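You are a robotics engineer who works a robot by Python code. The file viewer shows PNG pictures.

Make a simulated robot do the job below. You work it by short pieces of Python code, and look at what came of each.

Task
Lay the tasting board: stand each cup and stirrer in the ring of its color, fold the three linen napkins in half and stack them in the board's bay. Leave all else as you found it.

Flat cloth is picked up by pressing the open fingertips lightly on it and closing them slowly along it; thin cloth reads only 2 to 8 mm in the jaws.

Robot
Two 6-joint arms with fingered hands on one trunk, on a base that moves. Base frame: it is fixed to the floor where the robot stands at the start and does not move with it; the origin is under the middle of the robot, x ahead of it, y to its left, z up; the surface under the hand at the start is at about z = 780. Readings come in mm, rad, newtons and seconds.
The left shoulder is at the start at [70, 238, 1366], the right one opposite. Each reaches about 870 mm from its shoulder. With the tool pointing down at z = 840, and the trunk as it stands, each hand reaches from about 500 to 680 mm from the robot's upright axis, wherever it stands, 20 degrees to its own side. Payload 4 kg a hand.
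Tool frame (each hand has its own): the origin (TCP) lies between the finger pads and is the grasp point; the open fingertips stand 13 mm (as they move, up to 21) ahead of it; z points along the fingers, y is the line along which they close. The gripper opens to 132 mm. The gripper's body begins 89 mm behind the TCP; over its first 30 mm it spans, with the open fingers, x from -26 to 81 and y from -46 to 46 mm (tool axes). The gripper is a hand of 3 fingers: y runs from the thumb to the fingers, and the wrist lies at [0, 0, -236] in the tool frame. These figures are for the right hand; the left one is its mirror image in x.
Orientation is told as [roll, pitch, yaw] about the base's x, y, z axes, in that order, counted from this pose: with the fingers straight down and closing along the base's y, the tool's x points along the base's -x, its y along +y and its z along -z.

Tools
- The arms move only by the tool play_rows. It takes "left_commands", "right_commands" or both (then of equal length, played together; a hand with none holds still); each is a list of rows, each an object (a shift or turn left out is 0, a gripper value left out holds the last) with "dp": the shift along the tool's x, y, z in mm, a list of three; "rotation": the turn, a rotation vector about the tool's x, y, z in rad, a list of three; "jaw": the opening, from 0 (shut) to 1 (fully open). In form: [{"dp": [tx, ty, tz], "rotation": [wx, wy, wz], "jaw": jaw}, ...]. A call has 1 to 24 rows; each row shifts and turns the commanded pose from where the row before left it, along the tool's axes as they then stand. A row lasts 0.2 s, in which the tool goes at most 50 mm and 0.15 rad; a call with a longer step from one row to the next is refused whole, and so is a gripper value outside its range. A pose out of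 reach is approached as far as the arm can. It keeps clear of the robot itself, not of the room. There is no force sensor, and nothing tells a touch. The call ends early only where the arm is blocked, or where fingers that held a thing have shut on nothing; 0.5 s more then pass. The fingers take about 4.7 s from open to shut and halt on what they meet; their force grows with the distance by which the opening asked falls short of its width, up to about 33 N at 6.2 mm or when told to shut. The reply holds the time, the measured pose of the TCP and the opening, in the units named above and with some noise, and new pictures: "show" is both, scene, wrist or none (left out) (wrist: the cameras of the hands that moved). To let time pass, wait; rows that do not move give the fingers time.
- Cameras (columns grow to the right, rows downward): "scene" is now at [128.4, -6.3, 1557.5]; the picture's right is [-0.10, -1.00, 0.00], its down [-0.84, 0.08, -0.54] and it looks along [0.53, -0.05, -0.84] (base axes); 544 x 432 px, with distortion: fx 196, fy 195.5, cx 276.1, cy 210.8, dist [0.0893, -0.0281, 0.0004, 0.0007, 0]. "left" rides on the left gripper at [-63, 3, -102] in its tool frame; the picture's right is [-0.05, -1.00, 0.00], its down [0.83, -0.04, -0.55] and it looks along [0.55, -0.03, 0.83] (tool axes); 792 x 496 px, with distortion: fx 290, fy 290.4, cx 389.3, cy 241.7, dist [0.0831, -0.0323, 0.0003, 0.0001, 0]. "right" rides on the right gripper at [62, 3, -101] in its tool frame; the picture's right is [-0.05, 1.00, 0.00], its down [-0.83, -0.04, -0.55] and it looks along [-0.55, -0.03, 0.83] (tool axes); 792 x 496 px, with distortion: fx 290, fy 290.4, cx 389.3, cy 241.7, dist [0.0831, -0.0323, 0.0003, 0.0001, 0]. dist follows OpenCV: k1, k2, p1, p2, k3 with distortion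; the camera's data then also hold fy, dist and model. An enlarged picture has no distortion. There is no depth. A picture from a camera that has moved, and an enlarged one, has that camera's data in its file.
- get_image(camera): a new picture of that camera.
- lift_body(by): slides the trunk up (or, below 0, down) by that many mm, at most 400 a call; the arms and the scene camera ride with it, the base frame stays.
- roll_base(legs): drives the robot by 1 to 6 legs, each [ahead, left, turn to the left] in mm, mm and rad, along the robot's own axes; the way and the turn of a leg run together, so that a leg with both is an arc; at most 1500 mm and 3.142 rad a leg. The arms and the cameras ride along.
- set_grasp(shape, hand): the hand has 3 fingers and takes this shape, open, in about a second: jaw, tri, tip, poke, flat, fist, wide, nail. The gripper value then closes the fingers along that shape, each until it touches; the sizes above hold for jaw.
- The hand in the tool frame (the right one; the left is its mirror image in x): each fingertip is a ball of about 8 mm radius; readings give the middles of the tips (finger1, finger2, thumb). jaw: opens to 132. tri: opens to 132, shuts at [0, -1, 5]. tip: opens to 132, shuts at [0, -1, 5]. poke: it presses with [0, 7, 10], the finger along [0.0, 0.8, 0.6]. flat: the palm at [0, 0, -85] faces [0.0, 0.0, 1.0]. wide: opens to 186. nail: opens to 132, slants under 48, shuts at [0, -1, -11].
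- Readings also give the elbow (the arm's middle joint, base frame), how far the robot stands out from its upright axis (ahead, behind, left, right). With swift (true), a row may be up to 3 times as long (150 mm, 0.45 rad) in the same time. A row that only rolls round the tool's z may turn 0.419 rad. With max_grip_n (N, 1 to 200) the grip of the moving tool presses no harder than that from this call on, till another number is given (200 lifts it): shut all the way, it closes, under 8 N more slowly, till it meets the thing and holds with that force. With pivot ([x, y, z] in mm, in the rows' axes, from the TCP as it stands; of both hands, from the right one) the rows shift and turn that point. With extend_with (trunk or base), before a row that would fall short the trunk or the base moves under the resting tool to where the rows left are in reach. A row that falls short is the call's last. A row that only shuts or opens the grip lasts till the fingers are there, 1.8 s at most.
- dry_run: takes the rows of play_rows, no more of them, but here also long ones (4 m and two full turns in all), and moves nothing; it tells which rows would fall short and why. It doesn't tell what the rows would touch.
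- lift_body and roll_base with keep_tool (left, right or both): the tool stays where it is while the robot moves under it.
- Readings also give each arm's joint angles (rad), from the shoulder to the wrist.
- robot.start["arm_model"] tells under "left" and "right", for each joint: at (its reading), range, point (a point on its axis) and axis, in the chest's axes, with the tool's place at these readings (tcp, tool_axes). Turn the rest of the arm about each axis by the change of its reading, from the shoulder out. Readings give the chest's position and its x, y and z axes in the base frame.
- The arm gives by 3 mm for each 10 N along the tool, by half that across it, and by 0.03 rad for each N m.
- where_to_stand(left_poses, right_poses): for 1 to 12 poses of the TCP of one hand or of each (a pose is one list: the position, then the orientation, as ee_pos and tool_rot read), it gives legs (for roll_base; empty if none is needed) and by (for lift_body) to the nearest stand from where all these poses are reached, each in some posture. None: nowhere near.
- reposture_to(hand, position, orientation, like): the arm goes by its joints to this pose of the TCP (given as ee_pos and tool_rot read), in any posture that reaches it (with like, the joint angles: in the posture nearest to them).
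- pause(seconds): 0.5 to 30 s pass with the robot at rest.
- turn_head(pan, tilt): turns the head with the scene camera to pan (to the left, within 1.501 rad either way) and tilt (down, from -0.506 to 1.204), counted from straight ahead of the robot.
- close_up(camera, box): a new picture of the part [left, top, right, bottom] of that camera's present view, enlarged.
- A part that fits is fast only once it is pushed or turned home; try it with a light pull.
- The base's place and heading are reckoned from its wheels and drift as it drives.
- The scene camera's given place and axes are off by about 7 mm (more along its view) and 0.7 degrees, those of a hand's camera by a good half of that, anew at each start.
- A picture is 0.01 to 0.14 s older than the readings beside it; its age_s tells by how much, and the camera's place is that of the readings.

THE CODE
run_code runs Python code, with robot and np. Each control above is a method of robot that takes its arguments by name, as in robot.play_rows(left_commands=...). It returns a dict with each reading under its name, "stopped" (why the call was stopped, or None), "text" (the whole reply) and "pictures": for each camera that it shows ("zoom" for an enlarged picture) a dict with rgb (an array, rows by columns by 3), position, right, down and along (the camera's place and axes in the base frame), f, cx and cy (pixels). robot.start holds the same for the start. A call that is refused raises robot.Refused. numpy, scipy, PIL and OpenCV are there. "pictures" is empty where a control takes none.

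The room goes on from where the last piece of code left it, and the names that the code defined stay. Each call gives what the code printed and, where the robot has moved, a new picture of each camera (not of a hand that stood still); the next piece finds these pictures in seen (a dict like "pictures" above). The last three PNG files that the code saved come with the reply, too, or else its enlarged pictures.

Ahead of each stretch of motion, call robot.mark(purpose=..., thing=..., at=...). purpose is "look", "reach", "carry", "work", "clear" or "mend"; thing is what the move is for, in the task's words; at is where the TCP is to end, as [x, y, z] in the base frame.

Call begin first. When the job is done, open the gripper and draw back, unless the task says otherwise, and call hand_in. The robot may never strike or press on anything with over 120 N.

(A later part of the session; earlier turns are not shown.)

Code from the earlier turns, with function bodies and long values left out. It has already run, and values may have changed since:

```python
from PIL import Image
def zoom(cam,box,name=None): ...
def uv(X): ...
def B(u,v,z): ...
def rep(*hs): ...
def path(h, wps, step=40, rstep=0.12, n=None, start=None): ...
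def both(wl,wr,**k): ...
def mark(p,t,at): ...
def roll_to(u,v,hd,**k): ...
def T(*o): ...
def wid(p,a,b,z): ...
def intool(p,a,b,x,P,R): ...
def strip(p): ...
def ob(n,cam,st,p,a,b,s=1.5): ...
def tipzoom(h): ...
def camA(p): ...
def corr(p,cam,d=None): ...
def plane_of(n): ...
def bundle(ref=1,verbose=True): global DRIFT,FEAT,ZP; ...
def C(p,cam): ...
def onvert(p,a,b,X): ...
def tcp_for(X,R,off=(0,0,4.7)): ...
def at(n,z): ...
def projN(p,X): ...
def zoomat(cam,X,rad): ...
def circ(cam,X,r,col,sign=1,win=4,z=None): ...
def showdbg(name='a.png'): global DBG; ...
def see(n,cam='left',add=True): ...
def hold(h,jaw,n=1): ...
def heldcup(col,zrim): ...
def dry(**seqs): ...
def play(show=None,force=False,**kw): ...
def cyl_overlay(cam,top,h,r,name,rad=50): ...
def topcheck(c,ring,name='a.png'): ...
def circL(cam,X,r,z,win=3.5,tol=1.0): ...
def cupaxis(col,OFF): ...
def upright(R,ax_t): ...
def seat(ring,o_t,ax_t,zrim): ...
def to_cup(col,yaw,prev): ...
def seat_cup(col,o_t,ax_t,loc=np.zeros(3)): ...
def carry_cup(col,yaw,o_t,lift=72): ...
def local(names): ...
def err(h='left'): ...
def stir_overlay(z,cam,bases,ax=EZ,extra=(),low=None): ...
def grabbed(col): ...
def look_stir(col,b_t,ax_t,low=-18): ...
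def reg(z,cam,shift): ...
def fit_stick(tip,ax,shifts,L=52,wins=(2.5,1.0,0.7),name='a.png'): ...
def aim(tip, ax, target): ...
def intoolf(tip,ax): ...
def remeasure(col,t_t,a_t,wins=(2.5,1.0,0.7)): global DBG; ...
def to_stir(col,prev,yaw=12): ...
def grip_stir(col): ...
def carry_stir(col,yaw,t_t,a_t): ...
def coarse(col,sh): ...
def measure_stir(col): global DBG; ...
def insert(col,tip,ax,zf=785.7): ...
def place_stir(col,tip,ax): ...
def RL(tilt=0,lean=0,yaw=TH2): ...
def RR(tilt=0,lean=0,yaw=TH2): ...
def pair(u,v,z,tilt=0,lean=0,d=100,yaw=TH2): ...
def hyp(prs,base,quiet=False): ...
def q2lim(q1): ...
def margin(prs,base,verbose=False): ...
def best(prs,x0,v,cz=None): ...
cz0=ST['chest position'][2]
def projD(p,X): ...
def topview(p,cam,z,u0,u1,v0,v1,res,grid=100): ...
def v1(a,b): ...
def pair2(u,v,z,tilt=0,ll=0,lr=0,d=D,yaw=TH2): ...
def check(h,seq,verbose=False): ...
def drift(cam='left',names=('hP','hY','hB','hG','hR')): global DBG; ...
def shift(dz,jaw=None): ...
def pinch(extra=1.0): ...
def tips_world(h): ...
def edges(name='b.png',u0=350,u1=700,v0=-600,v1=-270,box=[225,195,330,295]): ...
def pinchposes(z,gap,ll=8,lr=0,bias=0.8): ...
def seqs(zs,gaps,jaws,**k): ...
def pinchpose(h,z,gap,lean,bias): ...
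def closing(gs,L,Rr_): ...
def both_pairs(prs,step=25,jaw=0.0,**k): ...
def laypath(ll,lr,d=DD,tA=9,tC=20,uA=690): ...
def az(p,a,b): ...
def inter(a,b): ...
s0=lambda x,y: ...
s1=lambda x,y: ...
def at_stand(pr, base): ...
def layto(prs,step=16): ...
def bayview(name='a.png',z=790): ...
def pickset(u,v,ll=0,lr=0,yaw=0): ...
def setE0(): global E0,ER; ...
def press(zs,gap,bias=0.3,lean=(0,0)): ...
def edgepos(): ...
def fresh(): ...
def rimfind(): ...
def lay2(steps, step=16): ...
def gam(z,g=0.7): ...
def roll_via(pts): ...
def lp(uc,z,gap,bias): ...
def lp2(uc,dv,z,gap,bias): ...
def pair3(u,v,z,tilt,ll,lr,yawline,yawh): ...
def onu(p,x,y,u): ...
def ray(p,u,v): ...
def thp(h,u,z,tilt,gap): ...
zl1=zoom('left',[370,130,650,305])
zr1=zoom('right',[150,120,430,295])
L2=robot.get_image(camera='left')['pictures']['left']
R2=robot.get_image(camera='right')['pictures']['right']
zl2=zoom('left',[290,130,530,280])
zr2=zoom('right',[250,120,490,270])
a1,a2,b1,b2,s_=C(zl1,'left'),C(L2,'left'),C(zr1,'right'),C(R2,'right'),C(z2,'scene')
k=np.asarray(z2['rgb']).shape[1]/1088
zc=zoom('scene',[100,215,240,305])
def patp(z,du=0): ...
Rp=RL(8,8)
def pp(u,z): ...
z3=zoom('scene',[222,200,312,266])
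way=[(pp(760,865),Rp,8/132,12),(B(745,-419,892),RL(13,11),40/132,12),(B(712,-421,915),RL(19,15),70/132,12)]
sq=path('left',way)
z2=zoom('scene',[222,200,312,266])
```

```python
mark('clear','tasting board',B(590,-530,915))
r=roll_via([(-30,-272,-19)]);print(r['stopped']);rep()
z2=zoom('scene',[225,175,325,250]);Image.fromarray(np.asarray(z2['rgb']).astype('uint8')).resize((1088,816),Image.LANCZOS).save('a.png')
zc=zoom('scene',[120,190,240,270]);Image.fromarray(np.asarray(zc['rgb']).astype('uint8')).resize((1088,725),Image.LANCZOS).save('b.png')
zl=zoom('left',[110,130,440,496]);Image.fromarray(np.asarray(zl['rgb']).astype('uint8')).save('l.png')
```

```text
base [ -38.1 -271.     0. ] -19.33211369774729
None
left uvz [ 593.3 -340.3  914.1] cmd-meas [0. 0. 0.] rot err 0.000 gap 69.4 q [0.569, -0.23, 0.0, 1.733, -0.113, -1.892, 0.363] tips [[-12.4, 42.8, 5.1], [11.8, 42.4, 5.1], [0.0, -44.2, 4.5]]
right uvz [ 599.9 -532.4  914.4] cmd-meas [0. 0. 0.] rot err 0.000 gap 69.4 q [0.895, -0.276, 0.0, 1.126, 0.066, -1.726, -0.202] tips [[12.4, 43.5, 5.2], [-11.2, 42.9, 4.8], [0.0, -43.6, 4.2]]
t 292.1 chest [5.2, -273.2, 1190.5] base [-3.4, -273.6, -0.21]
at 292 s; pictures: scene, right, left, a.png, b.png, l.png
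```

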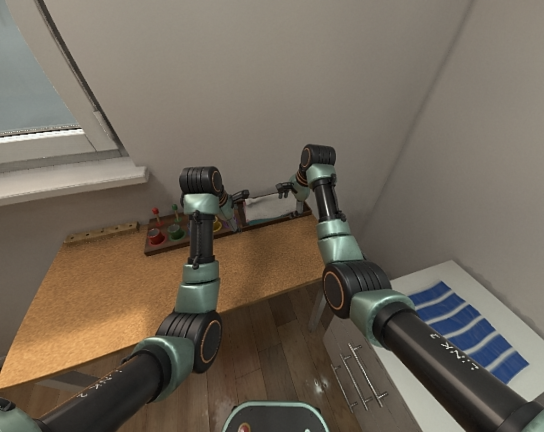

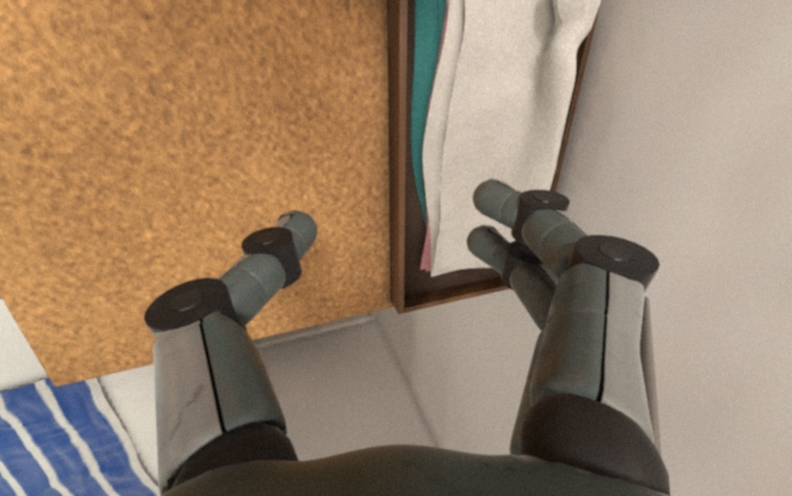

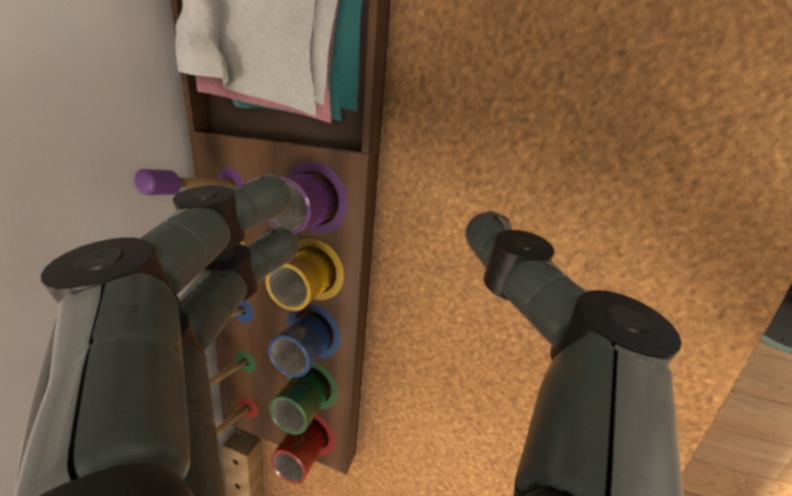

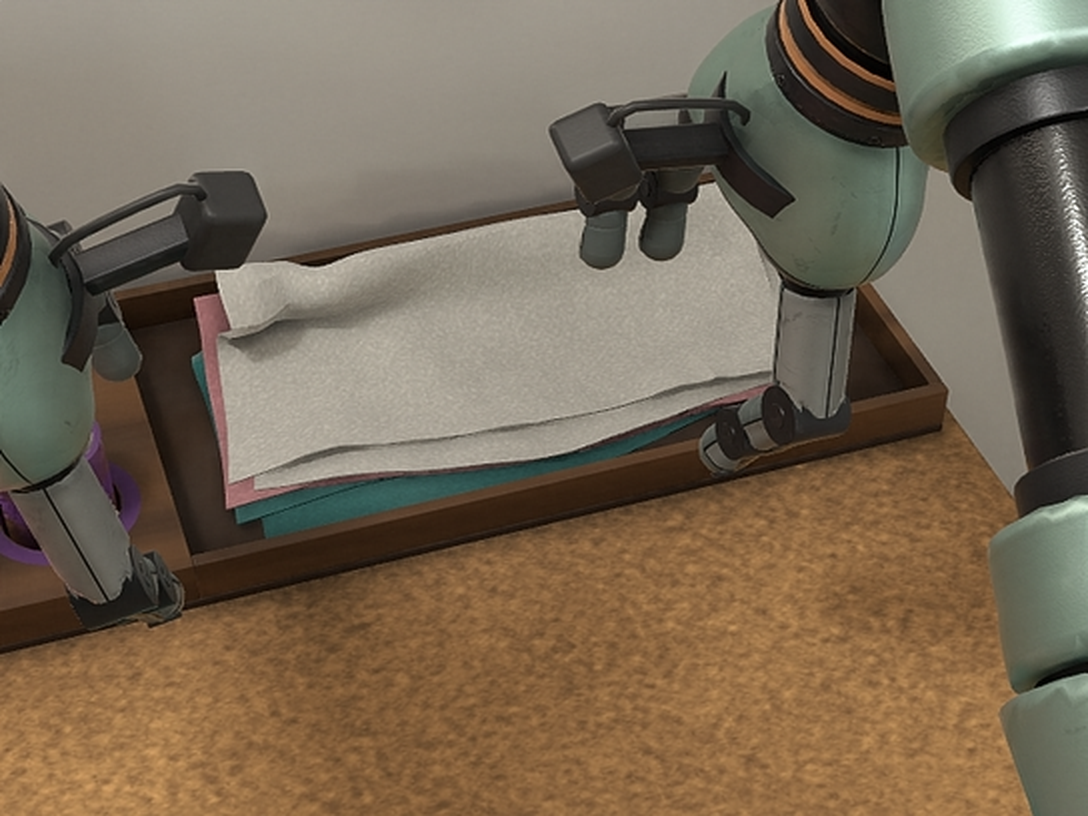

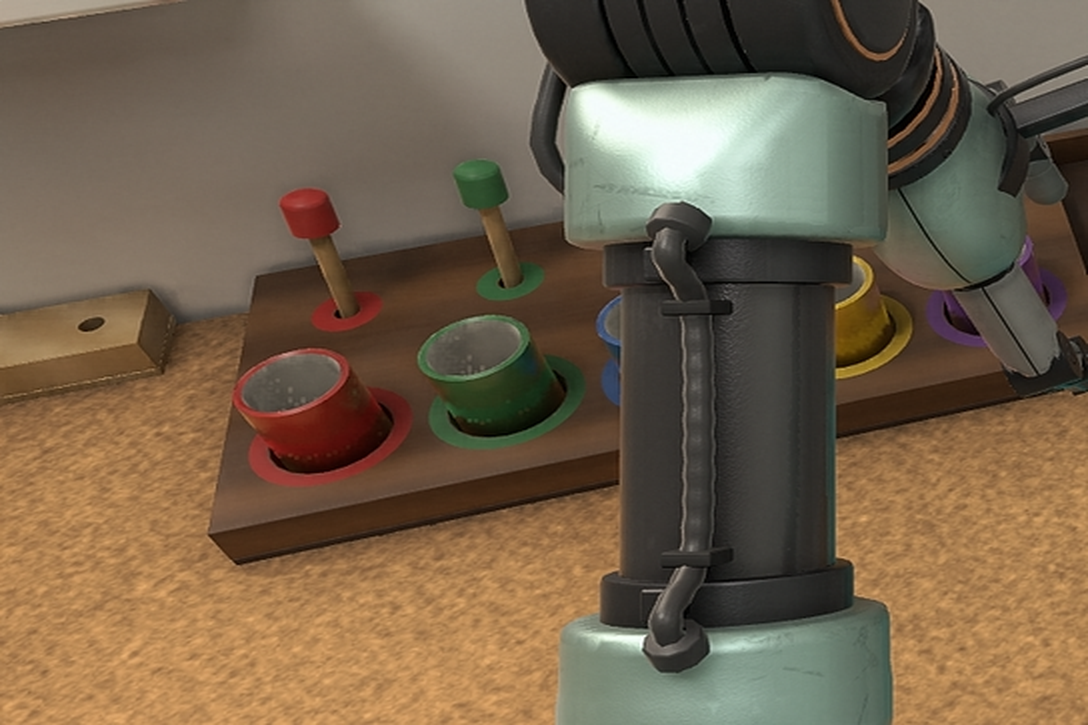

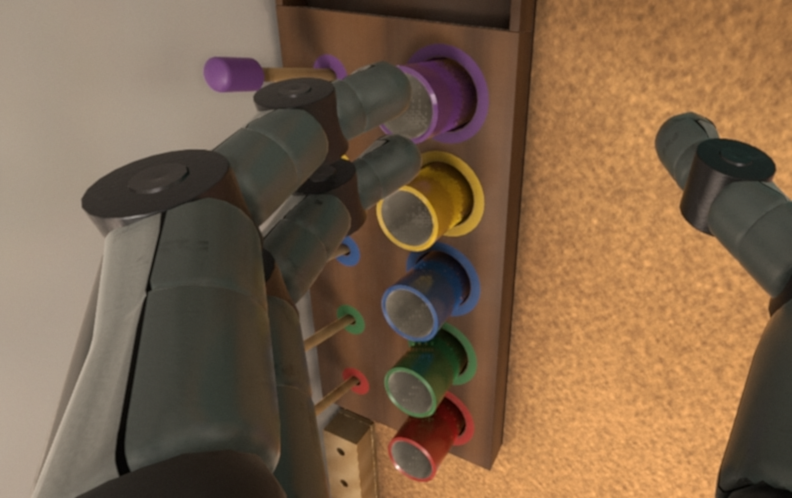

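Request:
hand_in()

```text
Handed in.
```

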